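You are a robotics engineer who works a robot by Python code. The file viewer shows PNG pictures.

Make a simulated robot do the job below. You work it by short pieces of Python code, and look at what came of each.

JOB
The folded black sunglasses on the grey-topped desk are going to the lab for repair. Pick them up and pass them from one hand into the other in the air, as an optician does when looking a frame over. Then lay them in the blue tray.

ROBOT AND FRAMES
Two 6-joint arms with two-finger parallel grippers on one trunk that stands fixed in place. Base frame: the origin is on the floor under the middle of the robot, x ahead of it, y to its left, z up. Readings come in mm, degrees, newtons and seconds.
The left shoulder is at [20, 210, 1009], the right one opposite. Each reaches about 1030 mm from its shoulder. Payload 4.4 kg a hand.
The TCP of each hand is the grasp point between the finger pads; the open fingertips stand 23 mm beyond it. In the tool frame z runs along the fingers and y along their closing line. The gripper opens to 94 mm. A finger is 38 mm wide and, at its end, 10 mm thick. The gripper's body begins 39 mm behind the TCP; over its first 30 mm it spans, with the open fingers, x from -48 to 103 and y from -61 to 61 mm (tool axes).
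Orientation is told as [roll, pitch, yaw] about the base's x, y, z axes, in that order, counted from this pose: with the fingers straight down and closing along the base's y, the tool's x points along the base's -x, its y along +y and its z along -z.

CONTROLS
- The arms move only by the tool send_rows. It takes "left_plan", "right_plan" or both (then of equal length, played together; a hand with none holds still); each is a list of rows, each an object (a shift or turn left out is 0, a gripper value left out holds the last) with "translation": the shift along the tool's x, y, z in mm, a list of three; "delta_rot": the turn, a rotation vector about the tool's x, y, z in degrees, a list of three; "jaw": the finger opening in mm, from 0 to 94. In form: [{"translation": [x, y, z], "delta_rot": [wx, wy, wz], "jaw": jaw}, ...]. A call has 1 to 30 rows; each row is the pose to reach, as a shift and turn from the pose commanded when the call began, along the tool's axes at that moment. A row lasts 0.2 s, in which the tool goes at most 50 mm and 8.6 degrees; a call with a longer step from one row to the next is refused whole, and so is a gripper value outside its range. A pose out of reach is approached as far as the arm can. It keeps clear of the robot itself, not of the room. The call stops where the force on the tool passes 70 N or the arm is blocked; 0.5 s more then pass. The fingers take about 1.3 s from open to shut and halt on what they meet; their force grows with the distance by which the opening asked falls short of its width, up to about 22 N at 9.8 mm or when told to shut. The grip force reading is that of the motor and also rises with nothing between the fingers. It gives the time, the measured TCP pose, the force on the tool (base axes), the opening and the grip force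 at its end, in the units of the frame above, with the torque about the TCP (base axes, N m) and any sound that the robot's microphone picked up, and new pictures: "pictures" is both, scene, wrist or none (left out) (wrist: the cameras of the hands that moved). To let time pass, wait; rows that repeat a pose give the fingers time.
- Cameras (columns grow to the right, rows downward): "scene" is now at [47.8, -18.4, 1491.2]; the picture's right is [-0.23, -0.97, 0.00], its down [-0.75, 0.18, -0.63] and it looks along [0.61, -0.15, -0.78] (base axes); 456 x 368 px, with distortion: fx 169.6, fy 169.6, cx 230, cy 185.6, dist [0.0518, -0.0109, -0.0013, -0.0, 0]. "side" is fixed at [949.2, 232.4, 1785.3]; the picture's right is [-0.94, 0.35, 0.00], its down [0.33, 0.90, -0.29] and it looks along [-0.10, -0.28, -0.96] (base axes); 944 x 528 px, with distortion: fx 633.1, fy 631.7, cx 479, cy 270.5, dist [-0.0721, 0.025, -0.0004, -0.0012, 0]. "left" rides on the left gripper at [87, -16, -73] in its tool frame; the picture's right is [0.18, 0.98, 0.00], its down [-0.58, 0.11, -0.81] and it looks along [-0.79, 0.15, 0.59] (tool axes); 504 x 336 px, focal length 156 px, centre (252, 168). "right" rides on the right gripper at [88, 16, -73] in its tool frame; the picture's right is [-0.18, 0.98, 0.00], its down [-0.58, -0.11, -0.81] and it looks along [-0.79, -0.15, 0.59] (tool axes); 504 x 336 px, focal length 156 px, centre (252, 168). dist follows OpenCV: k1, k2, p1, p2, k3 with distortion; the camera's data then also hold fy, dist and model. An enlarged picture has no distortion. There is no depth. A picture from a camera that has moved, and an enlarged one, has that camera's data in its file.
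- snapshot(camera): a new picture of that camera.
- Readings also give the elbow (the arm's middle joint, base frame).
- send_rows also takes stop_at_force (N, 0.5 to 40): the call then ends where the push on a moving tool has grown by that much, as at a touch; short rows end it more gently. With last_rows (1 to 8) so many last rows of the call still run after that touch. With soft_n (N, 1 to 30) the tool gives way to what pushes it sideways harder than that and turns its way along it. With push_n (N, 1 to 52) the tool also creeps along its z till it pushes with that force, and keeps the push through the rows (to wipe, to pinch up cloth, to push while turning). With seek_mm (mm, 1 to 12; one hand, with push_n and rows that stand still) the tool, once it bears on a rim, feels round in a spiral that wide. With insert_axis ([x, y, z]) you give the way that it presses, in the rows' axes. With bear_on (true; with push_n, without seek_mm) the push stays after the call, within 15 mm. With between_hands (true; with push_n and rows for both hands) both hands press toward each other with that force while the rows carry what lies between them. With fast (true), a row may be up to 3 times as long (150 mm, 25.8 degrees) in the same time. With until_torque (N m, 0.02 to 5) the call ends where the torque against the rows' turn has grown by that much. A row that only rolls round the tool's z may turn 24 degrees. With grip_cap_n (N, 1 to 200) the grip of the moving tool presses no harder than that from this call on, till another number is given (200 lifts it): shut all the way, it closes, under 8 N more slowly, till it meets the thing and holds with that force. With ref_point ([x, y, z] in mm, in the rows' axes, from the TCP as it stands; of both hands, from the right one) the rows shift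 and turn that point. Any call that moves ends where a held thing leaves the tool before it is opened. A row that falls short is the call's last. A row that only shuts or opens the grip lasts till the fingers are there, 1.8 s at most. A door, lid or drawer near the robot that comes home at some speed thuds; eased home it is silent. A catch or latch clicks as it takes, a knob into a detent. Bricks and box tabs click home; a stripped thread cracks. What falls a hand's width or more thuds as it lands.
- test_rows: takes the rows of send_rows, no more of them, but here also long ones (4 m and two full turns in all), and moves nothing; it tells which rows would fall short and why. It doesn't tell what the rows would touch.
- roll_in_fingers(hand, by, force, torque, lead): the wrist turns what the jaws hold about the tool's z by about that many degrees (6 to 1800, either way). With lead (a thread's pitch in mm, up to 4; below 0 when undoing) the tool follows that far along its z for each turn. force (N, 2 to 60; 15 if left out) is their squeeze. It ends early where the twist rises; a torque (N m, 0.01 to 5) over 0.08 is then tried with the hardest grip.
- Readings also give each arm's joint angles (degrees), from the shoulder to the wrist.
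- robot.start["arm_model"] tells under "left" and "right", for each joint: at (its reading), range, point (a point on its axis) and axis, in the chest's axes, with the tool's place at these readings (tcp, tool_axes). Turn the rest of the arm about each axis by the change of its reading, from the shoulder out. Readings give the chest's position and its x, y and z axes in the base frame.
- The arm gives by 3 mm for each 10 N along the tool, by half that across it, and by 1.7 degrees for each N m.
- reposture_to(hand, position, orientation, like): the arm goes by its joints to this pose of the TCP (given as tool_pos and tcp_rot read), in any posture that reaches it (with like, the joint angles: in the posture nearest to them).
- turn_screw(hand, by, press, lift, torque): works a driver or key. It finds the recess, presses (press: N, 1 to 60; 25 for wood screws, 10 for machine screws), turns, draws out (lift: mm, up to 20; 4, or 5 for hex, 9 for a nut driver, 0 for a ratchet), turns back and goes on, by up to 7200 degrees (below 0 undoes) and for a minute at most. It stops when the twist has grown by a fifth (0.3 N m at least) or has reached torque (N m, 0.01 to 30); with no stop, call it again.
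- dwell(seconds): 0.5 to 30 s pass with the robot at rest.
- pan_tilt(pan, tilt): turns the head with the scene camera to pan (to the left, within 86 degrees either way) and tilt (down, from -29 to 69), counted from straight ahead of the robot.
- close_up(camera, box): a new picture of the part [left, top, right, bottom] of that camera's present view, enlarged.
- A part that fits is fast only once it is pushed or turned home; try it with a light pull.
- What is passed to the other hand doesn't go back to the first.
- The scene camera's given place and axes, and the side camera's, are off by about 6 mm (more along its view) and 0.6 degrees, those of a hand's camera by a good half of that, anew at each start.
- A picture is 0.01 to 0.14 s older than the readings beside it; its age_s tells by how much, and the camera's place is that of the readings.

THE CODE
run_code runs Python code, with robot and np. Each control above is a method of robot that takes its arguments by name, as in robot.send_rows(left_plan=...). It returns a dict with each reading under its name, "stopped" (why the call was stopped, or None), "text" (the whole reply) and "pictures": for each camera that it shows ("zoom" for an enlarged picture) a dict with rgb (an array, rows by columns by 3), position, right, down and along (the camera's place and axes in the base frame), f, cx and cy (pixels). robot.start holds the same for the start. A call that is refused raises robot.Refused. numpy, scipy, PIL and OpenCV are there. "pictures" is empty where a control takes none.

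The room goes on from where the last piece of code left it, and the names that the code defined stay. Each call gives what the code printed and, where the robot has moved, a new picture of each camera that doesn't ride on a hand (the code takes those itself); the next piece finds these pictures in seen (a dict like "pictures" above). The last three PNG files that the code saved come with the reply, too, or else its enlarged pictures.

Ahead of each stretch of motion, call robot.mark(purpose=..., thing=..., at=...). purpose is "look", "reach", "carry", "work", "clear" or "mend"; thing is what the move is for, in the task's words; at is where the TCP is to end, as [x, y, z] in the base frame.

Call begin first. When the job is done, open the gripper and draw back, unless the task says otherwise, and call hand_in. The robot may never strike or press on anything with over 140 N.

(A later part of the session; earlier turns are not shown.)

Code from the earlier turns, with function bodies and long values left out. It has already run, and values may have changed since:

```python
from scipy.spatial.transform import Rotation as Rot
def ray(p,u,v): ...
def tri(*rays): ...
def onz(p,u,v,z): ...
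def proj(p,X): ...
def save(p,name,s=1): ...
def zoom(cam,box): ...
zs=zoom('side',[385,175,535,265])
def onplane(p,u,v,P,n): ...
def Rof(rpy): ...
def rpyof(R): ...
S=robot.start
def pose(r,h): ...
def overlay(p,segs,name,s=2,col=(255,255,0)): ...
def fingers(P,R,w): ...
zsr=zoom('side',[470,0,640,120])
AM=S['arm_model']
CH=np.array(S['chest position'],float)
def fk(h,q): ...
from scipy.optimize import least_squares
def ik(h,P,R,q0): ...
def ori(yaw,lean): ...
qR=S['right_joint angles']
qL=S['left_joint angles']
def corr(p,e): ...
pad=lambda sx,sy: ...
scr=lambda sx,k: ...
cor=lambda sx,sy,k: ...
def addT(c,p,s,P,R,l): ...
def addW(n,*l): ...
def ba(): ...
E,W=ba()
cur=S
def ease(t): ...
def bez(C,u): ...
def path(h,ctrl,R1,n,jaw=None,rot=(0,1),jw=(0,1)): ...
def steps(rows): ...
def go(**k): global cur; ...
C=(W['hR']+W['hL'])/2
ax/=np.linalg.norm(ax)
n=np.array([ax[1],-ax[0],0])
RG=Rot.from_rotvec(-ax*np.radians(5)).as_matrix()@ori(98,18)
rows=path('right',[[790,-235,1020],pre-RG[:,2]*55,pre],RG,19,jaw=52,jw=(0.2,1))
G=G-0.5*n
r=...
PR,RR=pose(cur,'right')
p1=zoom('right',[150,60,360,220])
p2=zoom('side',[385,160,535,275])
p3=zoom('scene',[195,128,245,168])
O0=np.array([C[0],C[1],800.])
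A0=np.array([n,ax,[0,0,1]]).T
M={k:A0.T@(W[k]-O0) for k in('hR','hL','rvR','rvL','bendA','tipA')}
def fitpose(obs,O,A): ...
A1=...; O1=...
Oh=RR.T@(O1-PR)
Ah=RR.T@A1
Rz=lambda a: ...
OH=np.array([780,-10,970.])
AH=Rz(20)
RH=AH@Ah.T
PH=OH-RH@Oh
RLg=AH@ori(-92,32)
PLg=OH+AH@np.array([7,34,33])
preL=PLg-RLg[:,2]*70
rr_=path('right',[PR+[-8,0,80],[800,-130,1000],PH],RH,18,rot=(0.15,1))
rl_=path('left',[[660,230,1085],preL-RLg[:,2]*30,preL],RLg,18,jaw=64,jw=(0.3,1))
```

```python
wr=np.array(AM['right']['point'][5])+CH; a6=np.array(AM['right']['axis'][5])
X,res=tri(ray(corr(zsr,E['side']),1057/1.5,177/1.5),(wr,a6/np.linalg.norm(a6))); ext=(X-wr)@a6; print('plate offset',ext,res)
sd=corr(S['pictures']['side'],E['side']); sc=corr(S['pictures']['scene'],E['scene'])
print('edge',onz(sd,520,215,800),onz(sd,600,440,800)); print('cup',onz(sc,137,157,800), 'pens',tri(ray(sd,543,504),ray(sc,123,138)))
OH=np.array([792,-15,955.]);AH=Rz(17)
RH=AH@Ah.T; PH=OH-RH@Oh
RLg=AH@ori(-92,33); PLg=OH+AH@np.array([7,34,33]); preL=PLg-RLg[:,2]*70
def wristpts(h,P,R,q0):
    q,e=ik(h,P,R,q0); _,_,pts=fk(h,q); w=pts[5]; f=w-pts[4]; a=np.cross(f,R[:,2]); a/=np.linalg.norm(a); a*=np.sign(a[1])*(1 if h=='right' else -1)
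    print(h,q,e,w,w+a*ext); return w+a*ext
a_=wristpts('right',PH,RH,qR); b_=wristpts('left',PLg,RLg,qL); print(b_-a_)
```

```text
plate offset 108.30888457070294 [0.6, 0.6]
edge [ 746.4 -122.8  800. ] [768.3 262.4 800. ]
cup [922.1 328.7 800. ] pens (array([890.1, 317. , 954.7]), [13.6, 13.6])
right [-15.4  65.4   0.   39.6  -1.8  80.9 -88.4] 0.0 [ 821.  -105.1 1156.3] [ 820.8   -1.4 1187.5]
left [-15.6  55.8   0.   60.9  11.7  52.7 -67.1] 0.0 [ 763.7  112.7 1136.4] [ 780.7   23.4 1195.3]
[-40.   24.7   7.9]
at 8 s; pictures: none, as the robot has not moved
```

```python
from scipy.spatial import cKDTree
def cyl(p,q,r0,r1=None,m=10):
    r1=r0 if r1 is None else r1
    d=(q-p)/np.linalg.norm(q-p); u=np.cross(d,[.3,.5,.81]);u/=np.linalg.norm(u);v=np.cross(d,u); th=np.linspace(0,2*np.pi,24,endpoint=False)
    ring=np.outer(np.cos(th),u)+np.outer(np.sin(th),v)
    return np.vstack([p+(q-p)*t+ring*(r0+(r1-r0)*t) for t in np.linspace(0,1,m)]+[q+ring*r1/2,[q]])
def box(P,R,lo,hi,st=6):
    g=np.stack(np.meshgrid(*[np.linspace(a,b,int(abs(b-a)/st)+2) for a,b in zip(lo,hi)]),-1).reshape(-1,3); return P+g@R.T
def handpts(h,P,R,w):
    cy=16 if h=='right' else -16
    return np.vstack([box(P,R,(-19,w/2,-50),(19,w/2+13,23)),box(P,R,(-19,-w/2-13,-50),(19,-w/2,23)),box(P,R,(-28,-49,-100),(28,49,-39)),box(P,R,(-50,-17,-100),(-26,17,-56)),box(P,R,(72,cy-16,-95),(105,cy+16,-56))])
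def armpts(h,P,R,q0):
    q,e=ik(h,P,R,q0); _,_,pts=fk(h,q); w=pts[5]; q2=q.copy(); q2[5]+=1
    a=Rot.from_matrix(fk(h,q2)[1]@fk(h,q)[1].T).as_rotvec(); a/=np.linalg.norm(a); a*=(1 if h=='right' else -1)
    return q,e,np.vstack([cyl(w-50*a,w+92*a,48),cyl(w+92*a,w+110*a,48,32,3),cyl(pts[4],w+62*a,42,m=20),cyl(w,P-95*R[:,2],42)])
def gap(a,b): return cKDTree(a).query(b)[0].min()
Ry=lambda a:Rot.from_euler('y',a,degrees=True).as_matrix()
for psi in (10,20,30):
  for tau in (0,15,25,35):
    AH=Rz(psi)@Ry(-tau); OH=np.array([810,-15,965.]); RH=AH@Ah.T; PH=OH-RH@Oh
    RLg=AH@ori(-92,33); PLg=OH+AH@np.array([7,34,33])
    q1,e1,a1=armpts('right',PH,RH,qR); q2,e2,a2=armpts('left',PLg,RLg,qL)
    print(psi,tau,q1,e1,q2,e2,'arm gap',round(gap(a1,a2)),'hand gap',round(gap(handpts('right',PH,RH,22),handpts('left',PLg,RLg,34))))
```

```text
10 0 [-15.4  67.    0.   34.4  -1.9  82.3 -81.9] 0.0 [-15.   60.6   0.   48.4  12.3  63.9 -72.5] 0.0 arm gap 7 hand gap 24
10 15 [-15.6  56.    0.   59.   -3.5  54.5 -85.1] 0.0 [-16.5  53.9   0.   64.8   8.7  42.1 -78.5] 0.0 arm gap 6 hand gap 24
10 25 [-15.6  51.7   0.   70.1  -4.4  38.2 -87.1] 0.0 [-17.4  50.8   0.   73.8   6.   27.9 -81.4] 0.0 arm gap 6 hand gap 24
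10 35 [-15.4  48.7   0.   79.1  -5.   22.6 -89.6] 0.0 [  -8.2   47.7    0.    91.3 -132.7   -8.4   44.3] 0.0 arm gap 44 hand gap 24
20 0 [-15.3  76.1   0.   14.4  -1.9  96.3 -91.8] 0.0 [-15.8  57.    0.   56.9  10.4  53.9 -63.2] 0.0 arm gap 12 hand gap 24
20 15 [-15.   59.    0.   51.9  -0.4  61.7 -96.6] 0.0 [-17.9  51.7   0.   71.5   1.7  33.4 -63.7] 0.0 arm gap 12 hand gap 24
20 25 [ -14.5   54.1    0.    63.2    2.    45.9 -101.6] 0.0 [-19.   49.2   0.   81.4 -10.9  18.9 -56.6] 0.0 arm gap 19 hand gap 24
20 35 [ -13.8   50.8    0.    71.4    7.5   31.9 -109.8] 0.0 [ -10.7   46.9    0.    95.1 -125.9    1.8   46.3] 0.0 arm gap 49 hand gap 24
30 0 [ -15.6   77.5    0.    11.8   -2.5   99.2 -101.2] 13.1 [-16.8  54.2   0.   64.1   6.8  44.8 -51.9] 0.0 arm gap 8 hand gap 24
30 15 [ -14.5   62.7    0.    43.4    1.6   69.9 -107.1] 0.0 [-19.4  50.1   0.   78.1 -10.8  25.8 -43.3] 0.0 arm gap 31 hand gap 24
30 25 [ -13.6   57.1    0.    55.6    6.    54.5 -113.4] 0.0 [-18.9  47.7   0.   91.2 -50.4  12.2  -9.9] 0.0 arm gap 66 hand gap 24
30 35 [  -2.1   52.8    0.    71.4 -159.   -37.9   40.3] 0.0 [ -13.4   46.8    0.    97.5 -120.1   11.4   49.7] 0.0 arm gap 81 hand gap 24
at 8 s; pictures: none, as the robot has not moved
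```

```python
Rx=lambda a:Rot.from_euler('x',a,degrees=True).as_matrix()
q1s=[-14,60,0,50,0,65,-105];q2s=[-18,50,0,75,-5,30,-45]
for OH in ([800,-15,965.],[800,-90,965.]):
 for psi in (30,38,45):
  for tau in (10,16):
   for rho in (-12,0,12):
    OH=np.array(OH);AH=Rz(psi)@Ry(-tau)@Rx(rho); RH=AH@Ah.T; PH=OH-RH@Oh
    RLg=AH@ori(-92,34); PLg=OH+AH@np.array([7,34,33])
    q1,e1,a1=armpts('right',PH,RH,q1s); q2,e2,a2=armpts('left',PLg,RLg,q2s)
    if e1+e2<1 and q1[3]>25: print(OH[1],psi,tau,rho,q1.round(),q2.round(),'gap',round(gap(a1,a2)))
```

```text
-15.0 30 10 -12 [-18.  60.   0.  51. -13.  67. -97.] [-15.  49.   0.  76.  24.  25. -75.] gap 9
-15.0 30 10 0 [ -15.   64.    0.   40.    0.   76. -105.] [-19.  50.   0.  76.  -2.  30. -49.] gap 25
-15.0 30 10 12 [ -12.   70.    0.   26.   11.   88. -108.] [-21.  53.   0.  71. -16.  42. -35.] gap 20
-15.0 30 16 -12 [-18.  56.   0.  59. -12.  57. -97.] [-16.  48.   0.  80.  22.  19. -78.] gap 8
-15.0 30 16 0 [ -15.   60.    0.   49.    2.   66. -107.] [-20.  49.   0.  82. -12.  22. -42.] gap 37
-15.0 30 16 12 [ -11.   65.    0.   38.   14.   77. -113.] [-22.  51.   0.  78. -26.  35. -27.] gap 31
-15.0 38 10 -12 [ -18.   62.    0.   47.  -11.   70. -106.] [-17.  48.   0.  82.  15.  16. -61.] gap 22
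-15.0 38 10 0 [ -15.   68.    0.   31.    1.   83. -112.] [-20.  49.   0.  81. -13.  24. -31.] gap 23
-15.0 38 16 -12 [ -17.   58.    0.   55.   -9.   60. -107.] [-18.  47.   0.  87.   4.   8. -53.] gap 31
-15.0 38 16 0 [ -14.   63.    0.   42.    3.   73. -115.] [-20.  48.   0.  88. -32.  18. -16.] gap 49
-15.0 45 10 -12 [ -18.   64.    0.   43.  -10.   74. -113.] [-19.  47.   0.  90. -11.   6. -29.] gap 36
-15.0 45 16 0 [ -14.   67.    0.   34.    4.   80. -122.] [-20.  47.   0.  93. -54.  16.  11.] gap 65
-90.0 30 10 -12 [ -13.   57.    0.   55.  -12.   66. -102.] [-21.  53.   0.  74.  19.  22. -66.] gap 16
-90.0 30 10 0 [ -10.   61.    0.   43.    0.   76. -109.] [-24.  54.   0.  72.  -6.  30. -41.] gap 27
-90.0 30 10 12 [  -7.   68.    0.   28.   11.   89. -113.] [-26.  57.   0.  66. -17.  44. -30.] gap 13
-90.0 30 16 -12 [ -13.   53.    0.   62.  -11.   56. -103.] [-22.  52.   0.  78.  14.  16. -65.] gap 16
-90.0 30 16 0 [ -10.   57.    0.   51.    2.   67. -113.] [-25.  53.   0.  79. -18.  23. -32.] gap 41
-90.0 30 16 12 [  -7.   63.    0.   38.   13.   80. -118.] [-27.  55.   0.  72. -27.  37. -22.] gap 27
-90.0 38 10 -12 [ -13.   58.    0.   51.  -11.   69. -110.] [-23.  52.   0.  80.   4.  13. -45.] gap 29
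-90.0 38 10 0 [ -10.   65.    0.   35.    0.   83. -117.] [-25.  53.   0.  78. -18.  25. -22.] gap 23
-90.0 38 16 0 [  -9.   60.    0.   44.    3.   74. -120.] [-25.  52.   0.  84. -38.  19.  -6.] gap 56
-90.0 38 16 12 [  -7.   69.    0.   25.   13.   91. -123.] [-28.  55.   0.  74. -34.  37.  -8.] gap 11
-90.0 45 10 0 [ -10.   69.    0.   26.    0.   90. -123.] [-26.  52.   0.  82. -32.  22.  -2.] gap 17
-90.0 45 16 -12 [ -12.   57.    0.   54.   -7.   64. -120.] [ -15.   50.    0.   92. -143.    3.   96.] gap 63
-90.0 45 16 0 [ -10.   64.    0.   37.    4.   80. -126.] [-25.  51.   0.  88. -55.  19.  16.] gap 61
at 8 s; pictures: none, as the robot has not moved
```

```python
OH=np.array([800,-50,965.]);AH=Rz(33)@Ry(-16); RH=AH@Ah.T; PH=OH-RH@Oh
RLg=AH@ori(-92,34); PLg=OH+AH@np.array([7,34,33]); preL=PLg-RLg[:,2]*70
rr_=path('right',[PR+[-8,0,80],[815,-140,985],PH],RH,18,rot=(0.12,1))
rl_=path('left',[[630,210,1065],preL-RLg[:,2]*30,preL],RLg,18,jaw=64,jw=(0.3,1))
def poses(h,rows):
    P,R=pose(cur,h); return [(P+R@np.array(r['translation']),R@Rot.from_rotvec(np.radians(r['delta_rot'])).as_matrix()) for r in rows]
def check(rl,rr):
    qa=cur['right_joint angles'];qb=cur['left_joint angles'];gs_=[];el=[];w5=[]
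    for (Pa,Ra),(Pb,Rb) in zip(poses('right',rr),poses('left',rl)):
        qa,e1,a1=armpts('right',Pa,Ra,qa);qb,e2,a2=armpts('left',Pb,Rb,qb);gs_.append(round(gap(a1,a2)));el.append(round(min(qa[3],qb[3])));w5.append(round(qb[5]))
    print('gaps',gs_,'elbow',el,'left wrist',w5); return min(gs_)
mg=check(rl_,rr_); t=robot.test_rows(left_plan=rl_+path('left',[PLg],RLg,1),right_plan=rr_+rr_[-1:])['text']; print(t,steps(rl_),steps(rr_))
if mg>35 and t.startswith('every row'):
    robot.mark(purpose='carry',thing='folded black sunglasses, up to the other hand',at=PH.round(1).tolist())
    r=go(left_plan=rl_,right_plan=rr_)
    PR,RR=pose(cur,'right');PL,RL=pose(cur,'left')
    O2=PR+RR@Oh;A2=RR@Ah; pts=[[O2+A2@v] for v in M.values()]
    def around(cam,X,hw,hh):
        p=robot.snapshot(camera=cam)['pictures'][cam]; u,v=proj(corr(p,E[cam]),X); H,Wd=p['rgb'].shape[:2]
        return zoom(cam,[int(max(0,u-hw)),int(max(0,v-hh)),int(min(Wd,u+hw)),int(min(H,v+hh))])
    cen=O2+A2@np.array([5,15,22])
    p1=around('left',cen,95,70); overlay(corr(p1,E['left']),pts,'a.png',2.5)
    p2=around('side',cen,90,65); overlay(corr(p2,E['side']),pts,'b.png',1.5)
    p3=around('scene',cen,28,22); overlay(corr(p3,E['scene']),pts,'c.png',2.5)
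```

```text
gaps [380, 372, 359, 341, 318, 292, 261, 229, 196, 164, 136, 111, 91, 78, 69, 64, 62, 61] elbow [37, 38, 39, 40, 41, 42, 44, 45, 46, 47, 48, 48, 49, 49, 48, 48, 48, 48] left wrist [53, 53, 51, 50, 48, 46, 44, 42, 39, 37, 35, 32, 30, 27, 25, 24, 23, 23]
every row is in reach (np.float64(36.88846940510383), np.float64(6.020902146300674)) (np.float64(17.87487868158392), np.float64(2.350384713119987))
time_s: 10.0
left_tool_pos: [661.3, 148.9, 1062.9]
left_tcp_rot: [2.6, -16.4, -27.6]
left_force: [0.2, 0.0, -0.1]
left_torque: [0.0, -0.02, 0.01]
left_opening: 64.1
left_finger_force: 0.1
left_joint angles: [-17.3, 30.5, 0.0, 100.6, -28.4, 41.1, 7.6]
left_elbow: [279.1, 265.3, 1395.7]
right_tool_pos: [837.1, -159.5, 930.3]
right_tcp_rot: [-8.9, -18.0, 108.5]
right_force: [-0.6, -0.3, 0.6]
right_torque: [0.01, -0.04, 0.01]
right_opening: 10.9
right_finger_force: 0.0
right_joint angles: [-6.5, 64.5, 0.0, 44.1, -0.6, 68.7, -100.9]
right_elbow: [455.6, -221.3, 1177.6]
left joints allow a turn about the tool's z of: [180.0, -160.0]
right joints allow a turn about the tool's z of: [270.0, -70.0]
chest position: [0.3, 1.4, 1008.0]
chest axes: [[1.0, 0.0001, 0.0], [-0.0001, 1.0, -0.0001], [0.0, 0.0001, 1.0]]
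head pan, tilt: [-13.3, 50.8]
stopped in row 9 (right hand): the held thing left the tool; the commanded pose is now the measured one
at 10 s; pictures: scene, side, a.png, b.png, c.png
```

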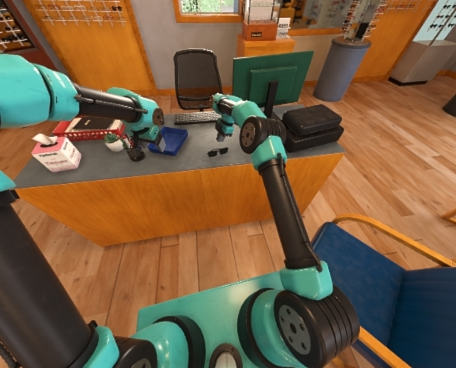

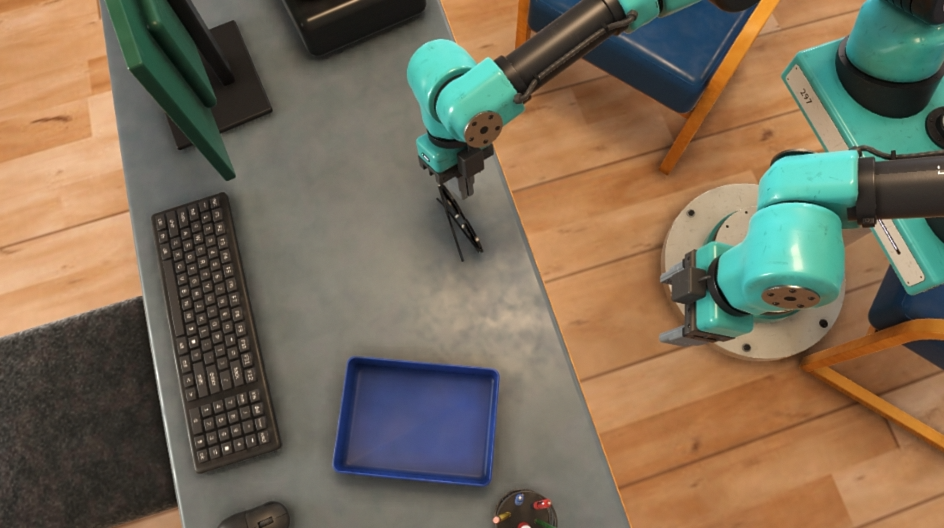

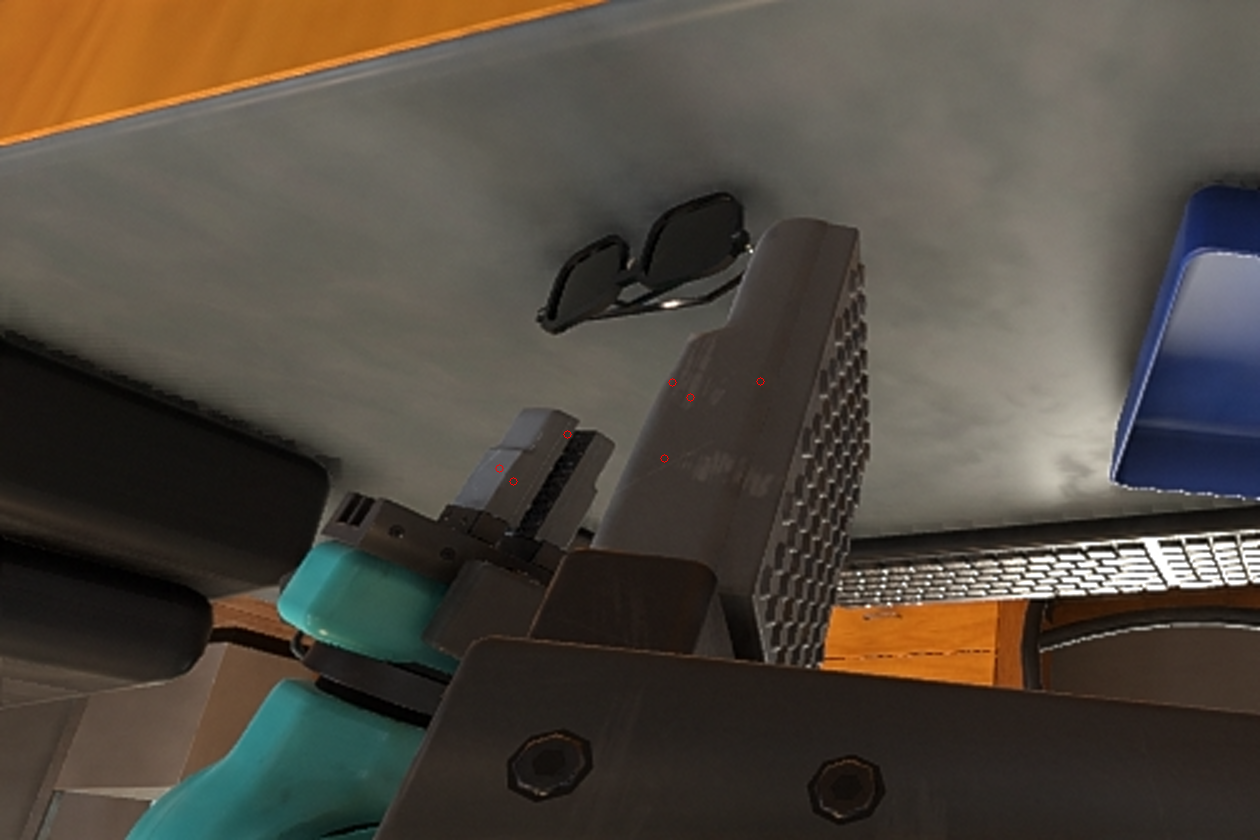

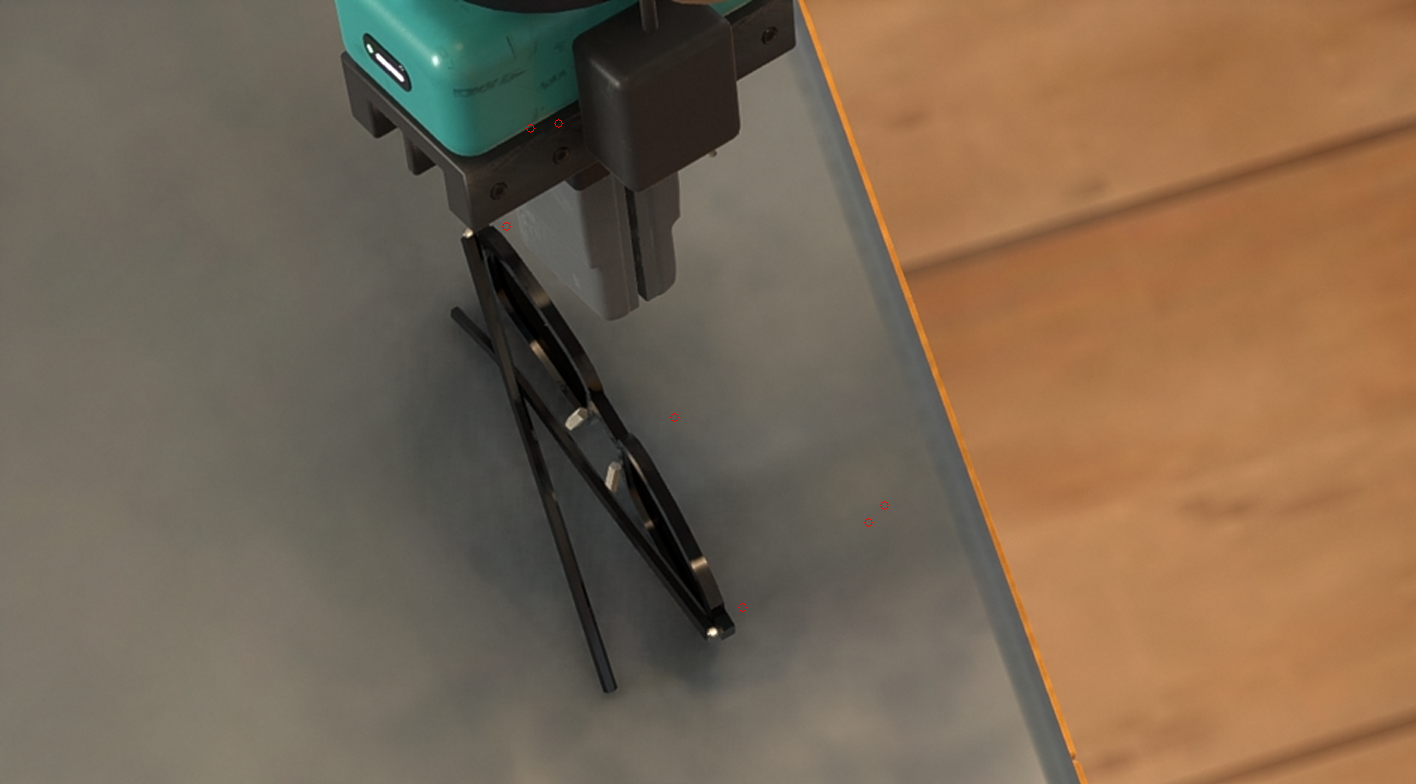

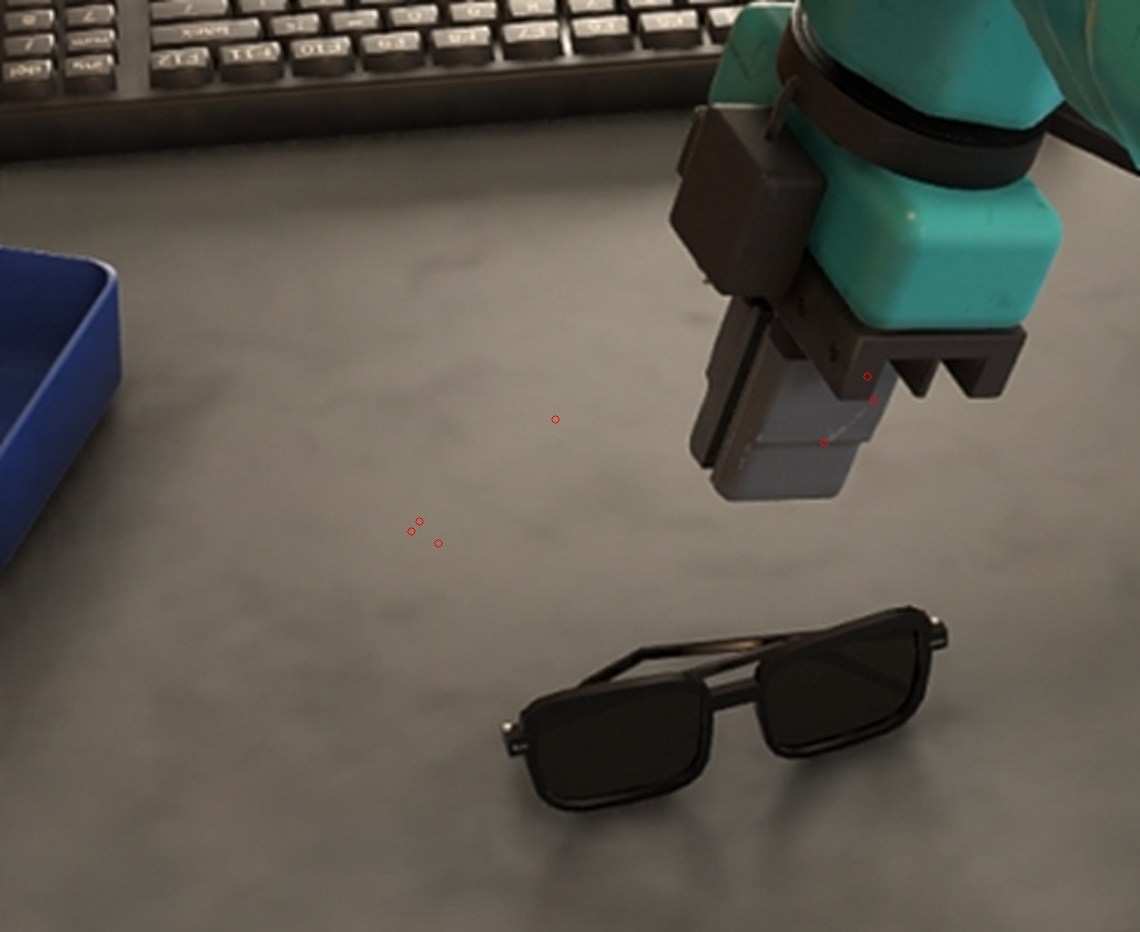

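```python
O3,A3=fitpose([('hR','side',p2,1.5,468,234),('hL','side',p2,1.5,712,632),('tipA','side',p2,1.5,610,688),('tipB','side',p2,1.5,456,312),('hL','scene',p3,2.5,507,728),('hR','scene',p3,2.5,935,621),('bendA','scene',p3,2.5,641,648),('rvL','scene',p3,2.5,521,747),('hL','left',p1,2.5,749,249),('hR','left',p1,2.5,540,319)],O0,A0)
print(O0)
print({k:(Oh+Ah@v) for k,v in M.items()})
cen=O3+A3@np.array([5,0,22])
q1=around('right',cen,55,50); overlay(corr(q1,E['right']),[[O3+A3@v] for v in M.values()],'a.png',2.5)
q2=around('left',cen,28,20); save(q2,'b.png',2.5)
save(robot.snapshot(camera='right')['pictures']['right'],'c.png',2)
```

```text
res [0.8 0.2 0.2 0.3 0.6 0.4 1.4 0.4 1.6 3.3] O [ 847.7 -141.   799.9] rpy [ 0.1 -0.9  9.1]
[ 849.6 -144.1  800. ]
{'hR': array([24.5,  0.2, -7.4]), 'hL': array([-103.4,    4.3,   32.5]), 'rvR': array([23.3,  7.7, -5.1]), 'rvL': array([-100.7,   11.4,   34.1]), 'bendA': array([-56.6, -17.6,  18.7]), 'tipA': array([-86.2, -23. ,  59.6]), 'tipB': array([27.6, -9.4, 23.1])}
at 10 s; pictures: a.png, b.png, c.png
```

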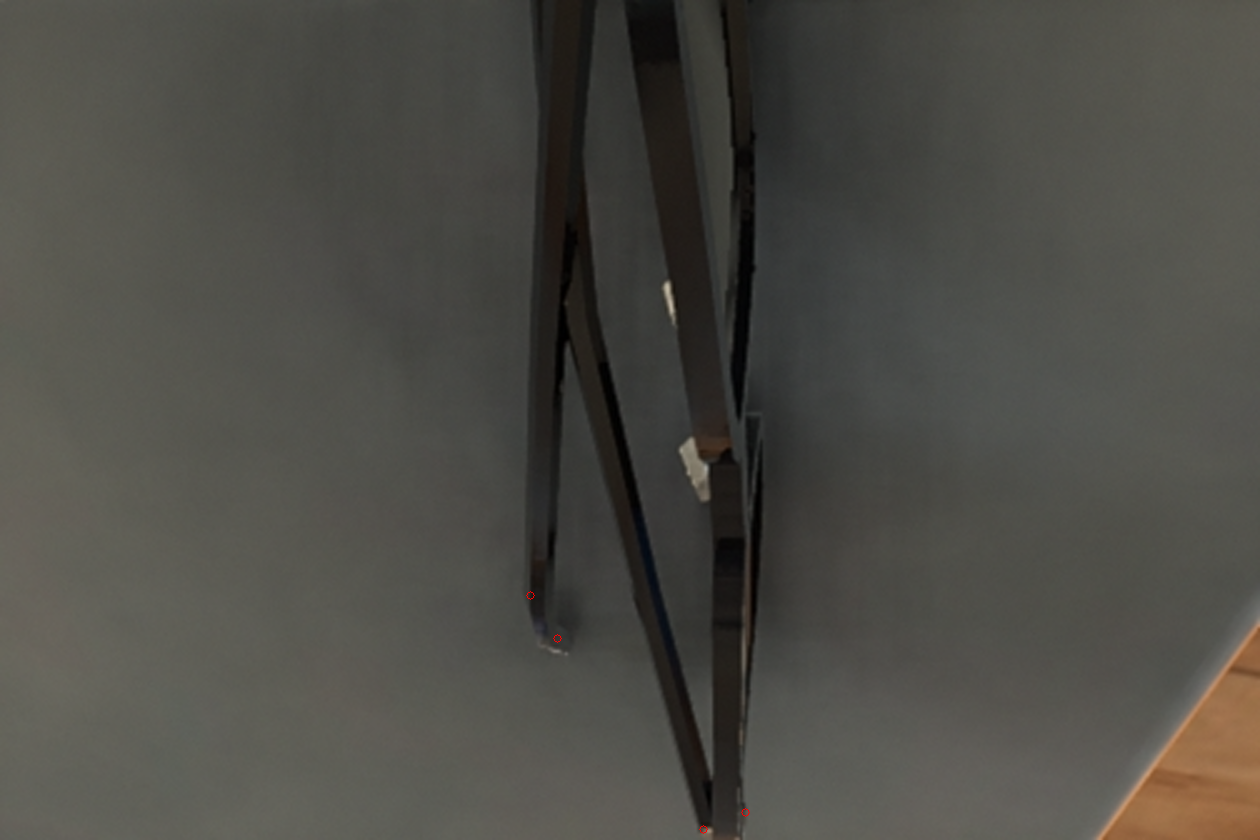

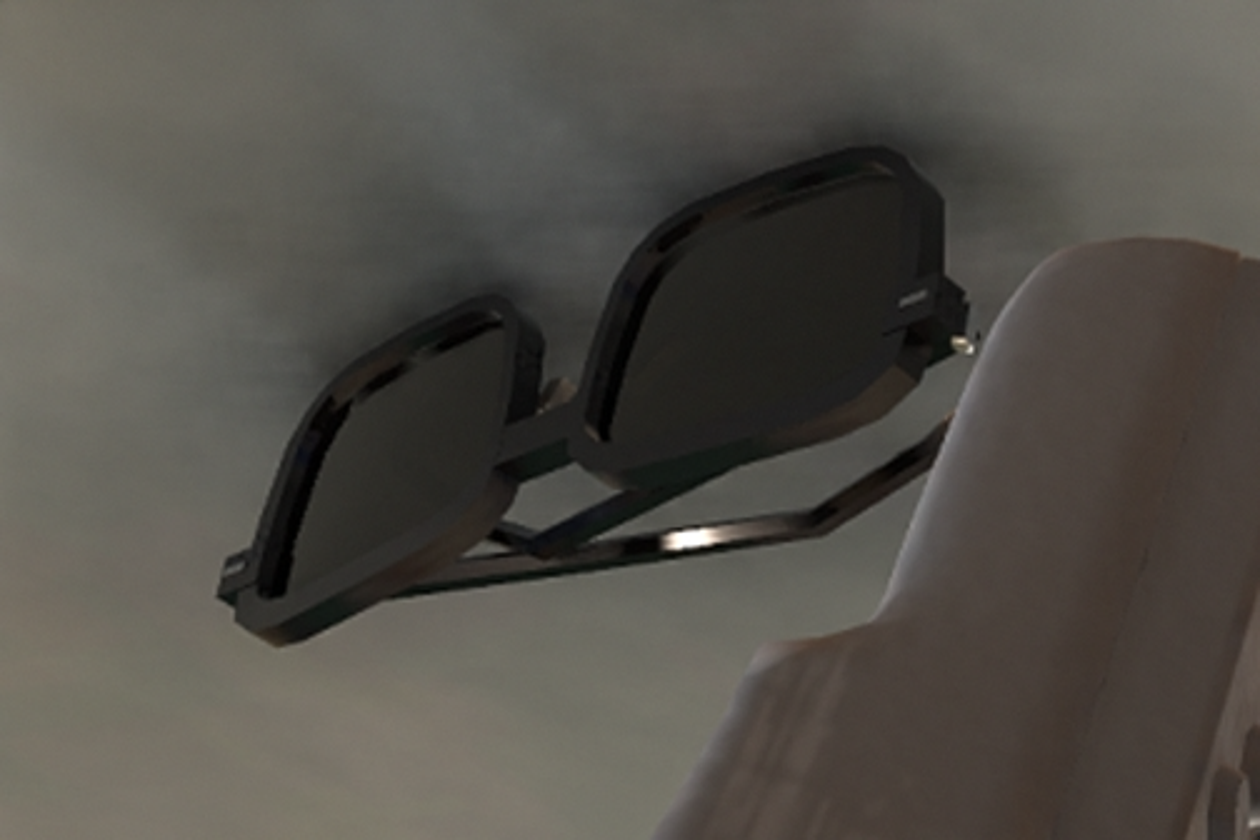

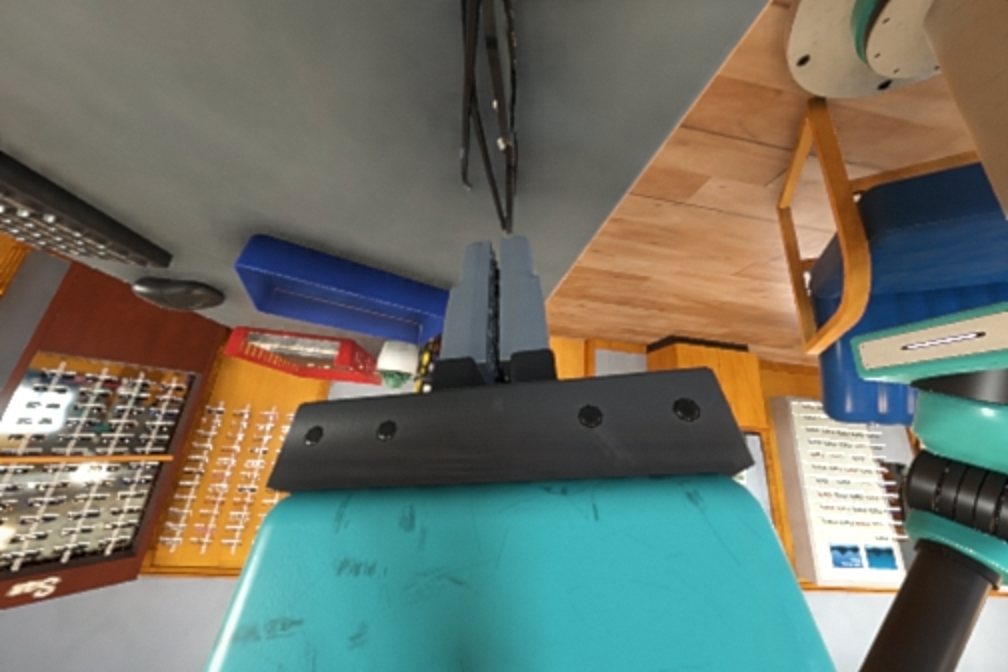

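```python
CMD={h:pose(cur,h) for h in('left','right')}
def path(h,ctrl,R1,n,jaw=None,rot=(0,1),jw=(0,1),tr=(0,1)):
    P0,Ra=CMD[h]; R1=Ra if R1 is None else R1
    rv=Rot.from_matrix(Ra.T@R1).as_rotvec(); rows=[]
    for k in range(1,n+1):
        t=k/n; P=bez([P0]+list(ctrl),ease(np.clip((t-tr[0])/(tr[1]-tr[0]),0,1))); a=ease(np.clip((t-rot[0])/(rot[1]-rot[0]),0,1))
        row={'translation':[float(v) for v in Ra.T@(P-P0)],'delta_rot':[float(v) for v in np.degrees(rv*a)]}
        if jaw is not None and t>=jw[0]: row['jaw']=float(jaw)
        rows.append(row)
    return rows
def poses(h,rows):
    P,R=CMD[h]; return [(P+R@np.array(r.get('translation',[0,0,0])),R@Rot.from_rotvec(np.radians(r.get('delta_rot',[0,0,0]))).as_matrix()) for r in rows]
def go(**k):
    global cur
    r=robot.send_rows(**k); cur={**cur,**r}
    for h in('left','right'):
        if h+'_plan' in k: CMD[h]=pose(cur,h) if r['stopped'] else poses(h,k[h+'_plan'])[-1]
    print('\n'.join(l for l in r['text'].split('\n') if not any(w in l for w in('chest','head pan','elbow','allow')))); return r
A3=Rz(9.1); G=O3+A3@np.array([2,-25,32.5]); RG=A3@Ry(-5)@ori(90.5,16)
print(G,'lowest',min((G+RG@np.array([x,y,23]))[2] for x in(-19,19) for y in(-34,34)))
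rows=path('right',[G-RG[:,2]*70,G-RG[:,2]*35,G],RG,11,jaw=48,rot=(0,.6))
t=robot.test_rows(right_plan=rows)['text']; print(t)
if t.startswith('every row'):
    robot.mark(purpose='mend',thing='folded black sunglasses, gripped anew after they slipped',at=G.round(1).tolist())
    r=go(right_plan=rows)
    if r['stopped'] is None and abs(r['right_force'][2])<4:
        r=go(right_plan=[{'jaw':0}],grip_cap_n=20)
    PR,RR=pose(cur,'right')
    p1=zoom('right',[150,60,360,220]); save(p1,'a.png',2.5)
    p2=zoom('side',[385,160,535,275]); save(p2,'b.png',1.5)
    p3=zoom('scene',[195,128,245,168]); save(p3,'c.png',2.5)
```

```text
[ 853.6 -165.4  832.4] lowest 802.1715076450099
every row is in reach
time_s: 13.0
left_tool_pos: [661.3, 149.0, 1062.9]
left_tcp_rot: [2.5, -16.6, -27.5]
left_force: [0.3, -0.3, 0.1]
left_torque: [0.01, 0.03, 0.03]
left_opening: 64.1
left_finger_force: 0.0
left_joint angles: [-17.2, 30.5, 0.0, 100.6, -28.3, 41.0, 7.6]
right_tool_pos: [850.7, -167.4, 829.7]
right_tcp_rot: [-4.9, -15.9, 101.2]
right_force: [0.0, 0.6, -0.7]
right_torque: [0.0, 0.01, 0.01]
right_opening: 48.0
right_finger_force: 0.0
right_joint angles: [-4.2, 74.3, 0.0, 37.1, -4.0, 67.2, -95.1]
time_s: 13.7
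left_tool_pos: [661.3, 149.0, 1062.9]
left_tcp_rot: [2.5, -16.6, -27.5]
left_force: [0.1, -0.2, 0.7]
left_mean force: [0.16, 0.06, -0.24]
left_torque: [0.0, 0.02, 0.0]
left_opening: 64.1
left_finger_force: 0.0
left_joint angles: [-17.2, 30.5, 0.0, 100.6, -28.3, 41.0, 7.6]
right_tool_pos: [850.6, -167.3, 829.6]
right_tcp_rot: [-5.1, -15.7, 100.7]
right_force: [0.1, 0.3, 0.4]
right_mean force: [-0.25, 0.12, -0.02]
right_torque: [0.02, -0.01, 0.03]
right_opening: 24.7
right_finger_force: 22.0
right_joint angles: [-4.2, 74.1, 0.0, 37.4, -4.0, 66.8, -94.6]
at 14 s; pictures: scene, side, a.png, b.png, c.png
```

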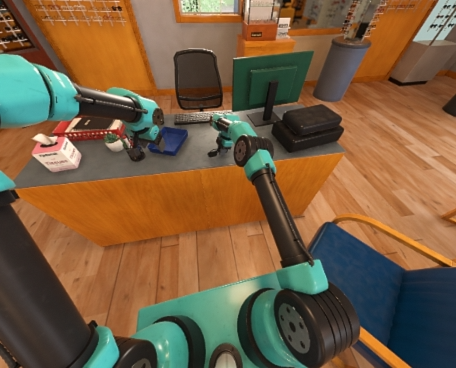

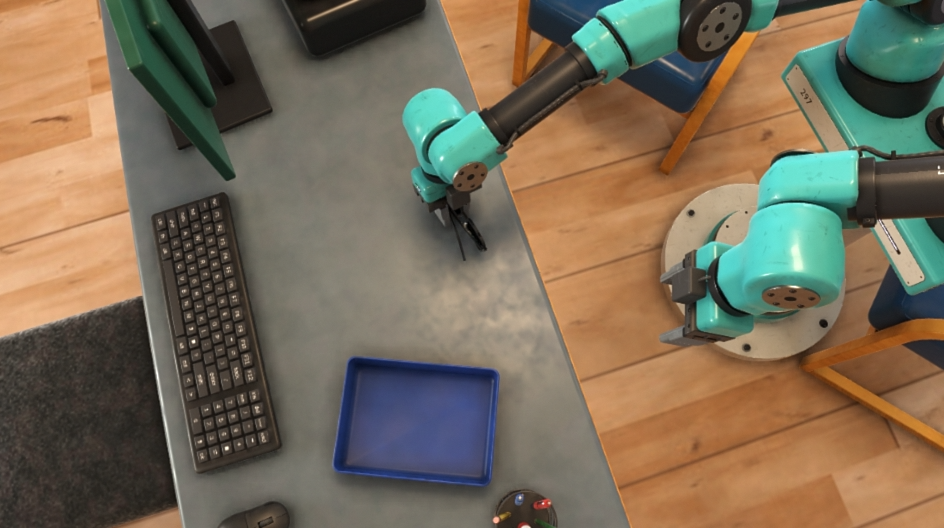

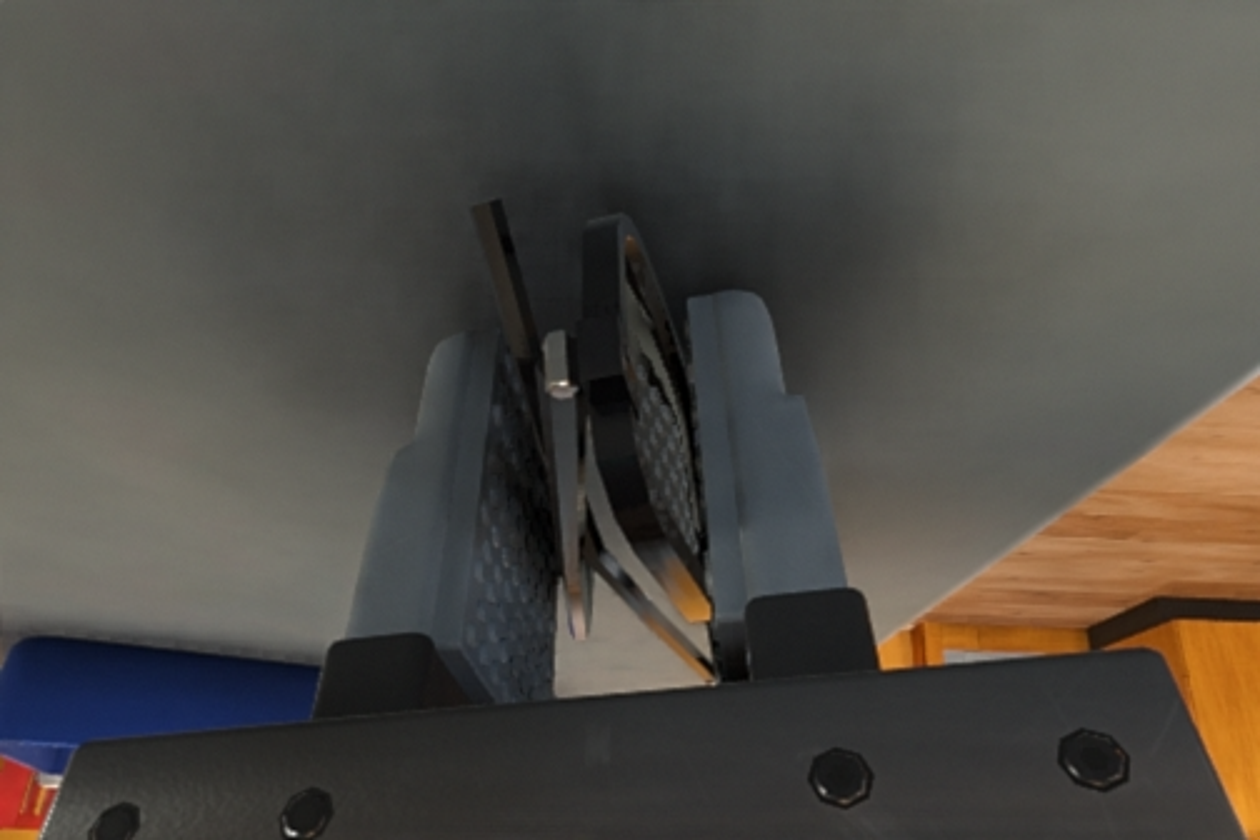

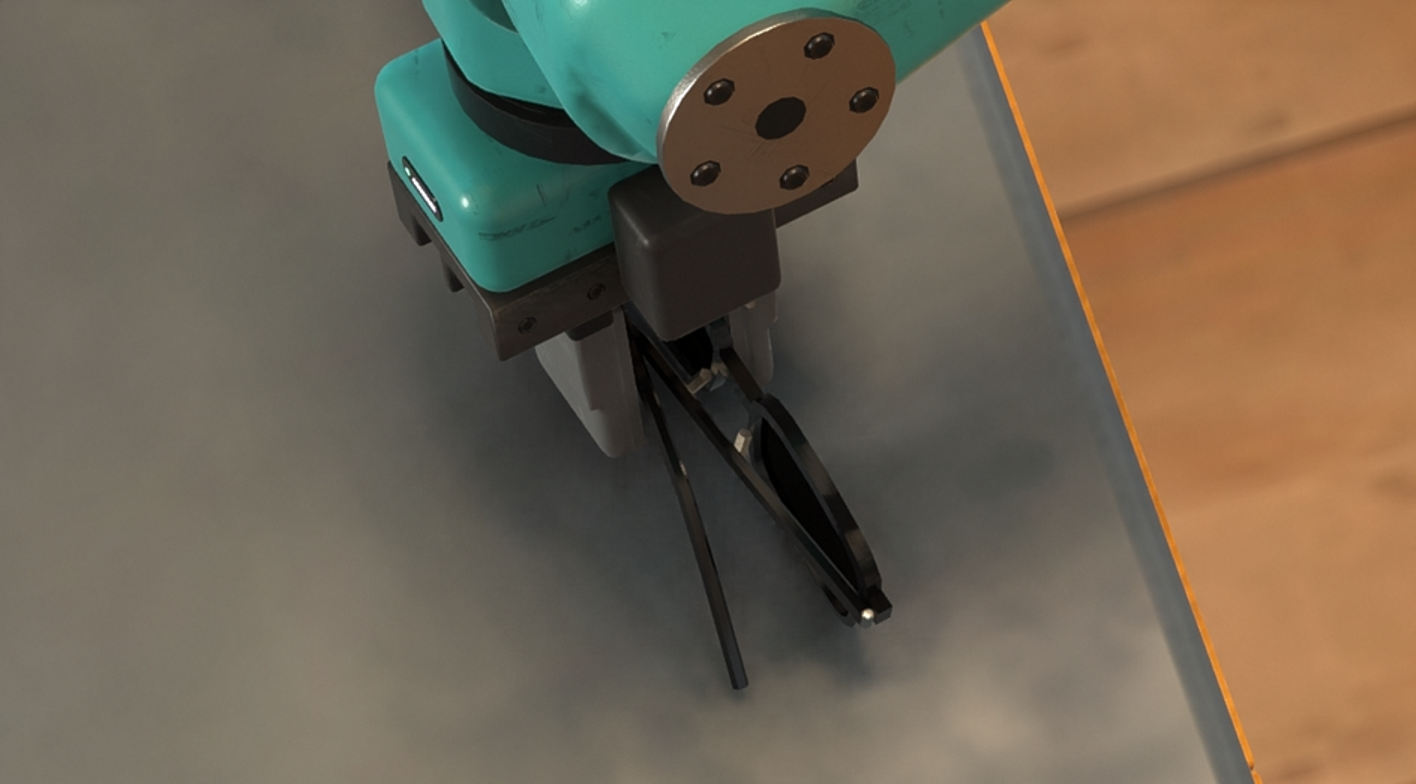

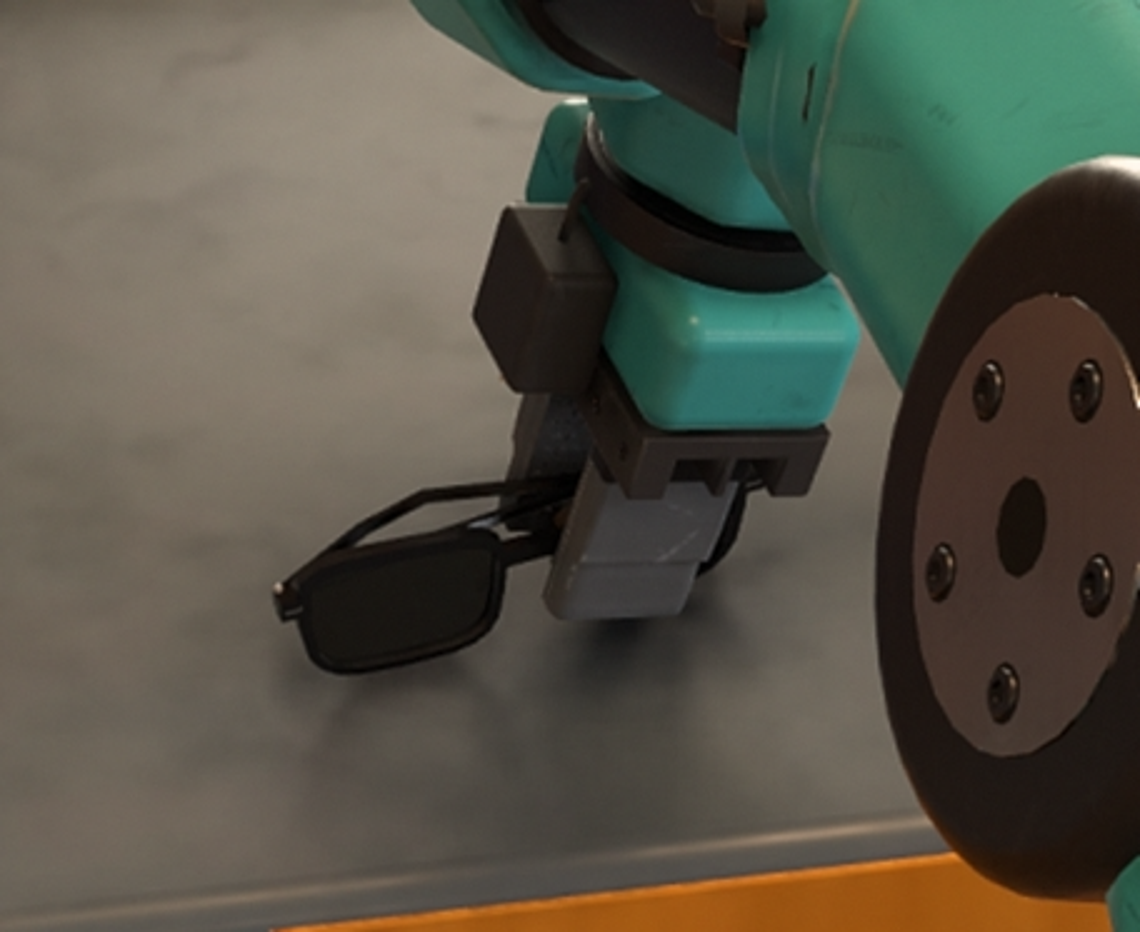

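```python
O1,A1=fitpose([('hR','right',p1,2.5,561,388),('tipB','right',p1,2.5,487,205),('hL','side',p2,1.5,867,615),('tipA','side',p2,1.5,740,684),('hL','scene',p3,2.5,279,587),('bendA','scene',p3,2.5,421,490),('rvL','scene',p3,2.5,295,611)],O3,A3)
Oh=RR.T@(O1-PR); Ah=RR.T@A1
robot.mark(purpose='carry',thing='folded black sunglasses, up to the other hand',at=[806,-75,995])
r=go(right_plan=path('right',[CMD['right'][0]+[-4,1,30]],None,6))
PR,RR=pose(cur,'right')
def show(h,cams_=('right','side','scene')):
    P,R=pose(cur,h); O=P+R@Oh;A=R@Ah; pts=[[O+A@v] for v in M.values()]; cen=O+A@np.array([5,0,22]); out=[]
    for c,nm in zip(cams_,'abc'):
        if c=='right' and h=='right': p=zoom('right',[150,60,360,220])
        elif c in('left','right'): p=around(c,cen,105,80)
        elif c=='side': p=around('side',cen,90,65)
        else: p=around('scene',cen,28,22)
        overlay(corr(p,E[c]),pts,nm+'.png',1.5 if c=='side' else 2.5); out.append(p)
    return out
p1,p2,p3=show('right')
```

```text
res [0.1 0.3 0.2 0.4 0.7 1.6 0.3] O [ 846.7 -140.6  801.3] rpy [-0.1 -5.5 11.4]
time_s: 15.3
left_tool_pos: [661.3, 149.0, 1062.9]
left_tcp_rot: [2.5, -16.6, -27.5]
left_force: [0.4, 0.8, -0.2]
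left_torque: [0.02, 0.01, -0.02]
left_opening: 64.1
left_finger_force: 0.0
left_joint angles: [-17.2, 30.5, 0.0, 100.6, -28.3, 41.0, 7.6]
right_tool_pos: [847.7, -165.3, 861.7]
right_tcp_rot: [-5.1, -15.7, 100.7]
right_force: [0.8, -0.7, 0.2]
right_torque: [-0.02, 0.04, -0.04]
right_opening: 24.7
right_finger_force: 21.5
right_joint angles: [-5.1, 71.3, 0.0, 39.3, -4.0, 67.8, -93.8]
at 15 s; pictures: scene, side, a.png, b.png, c.png
```

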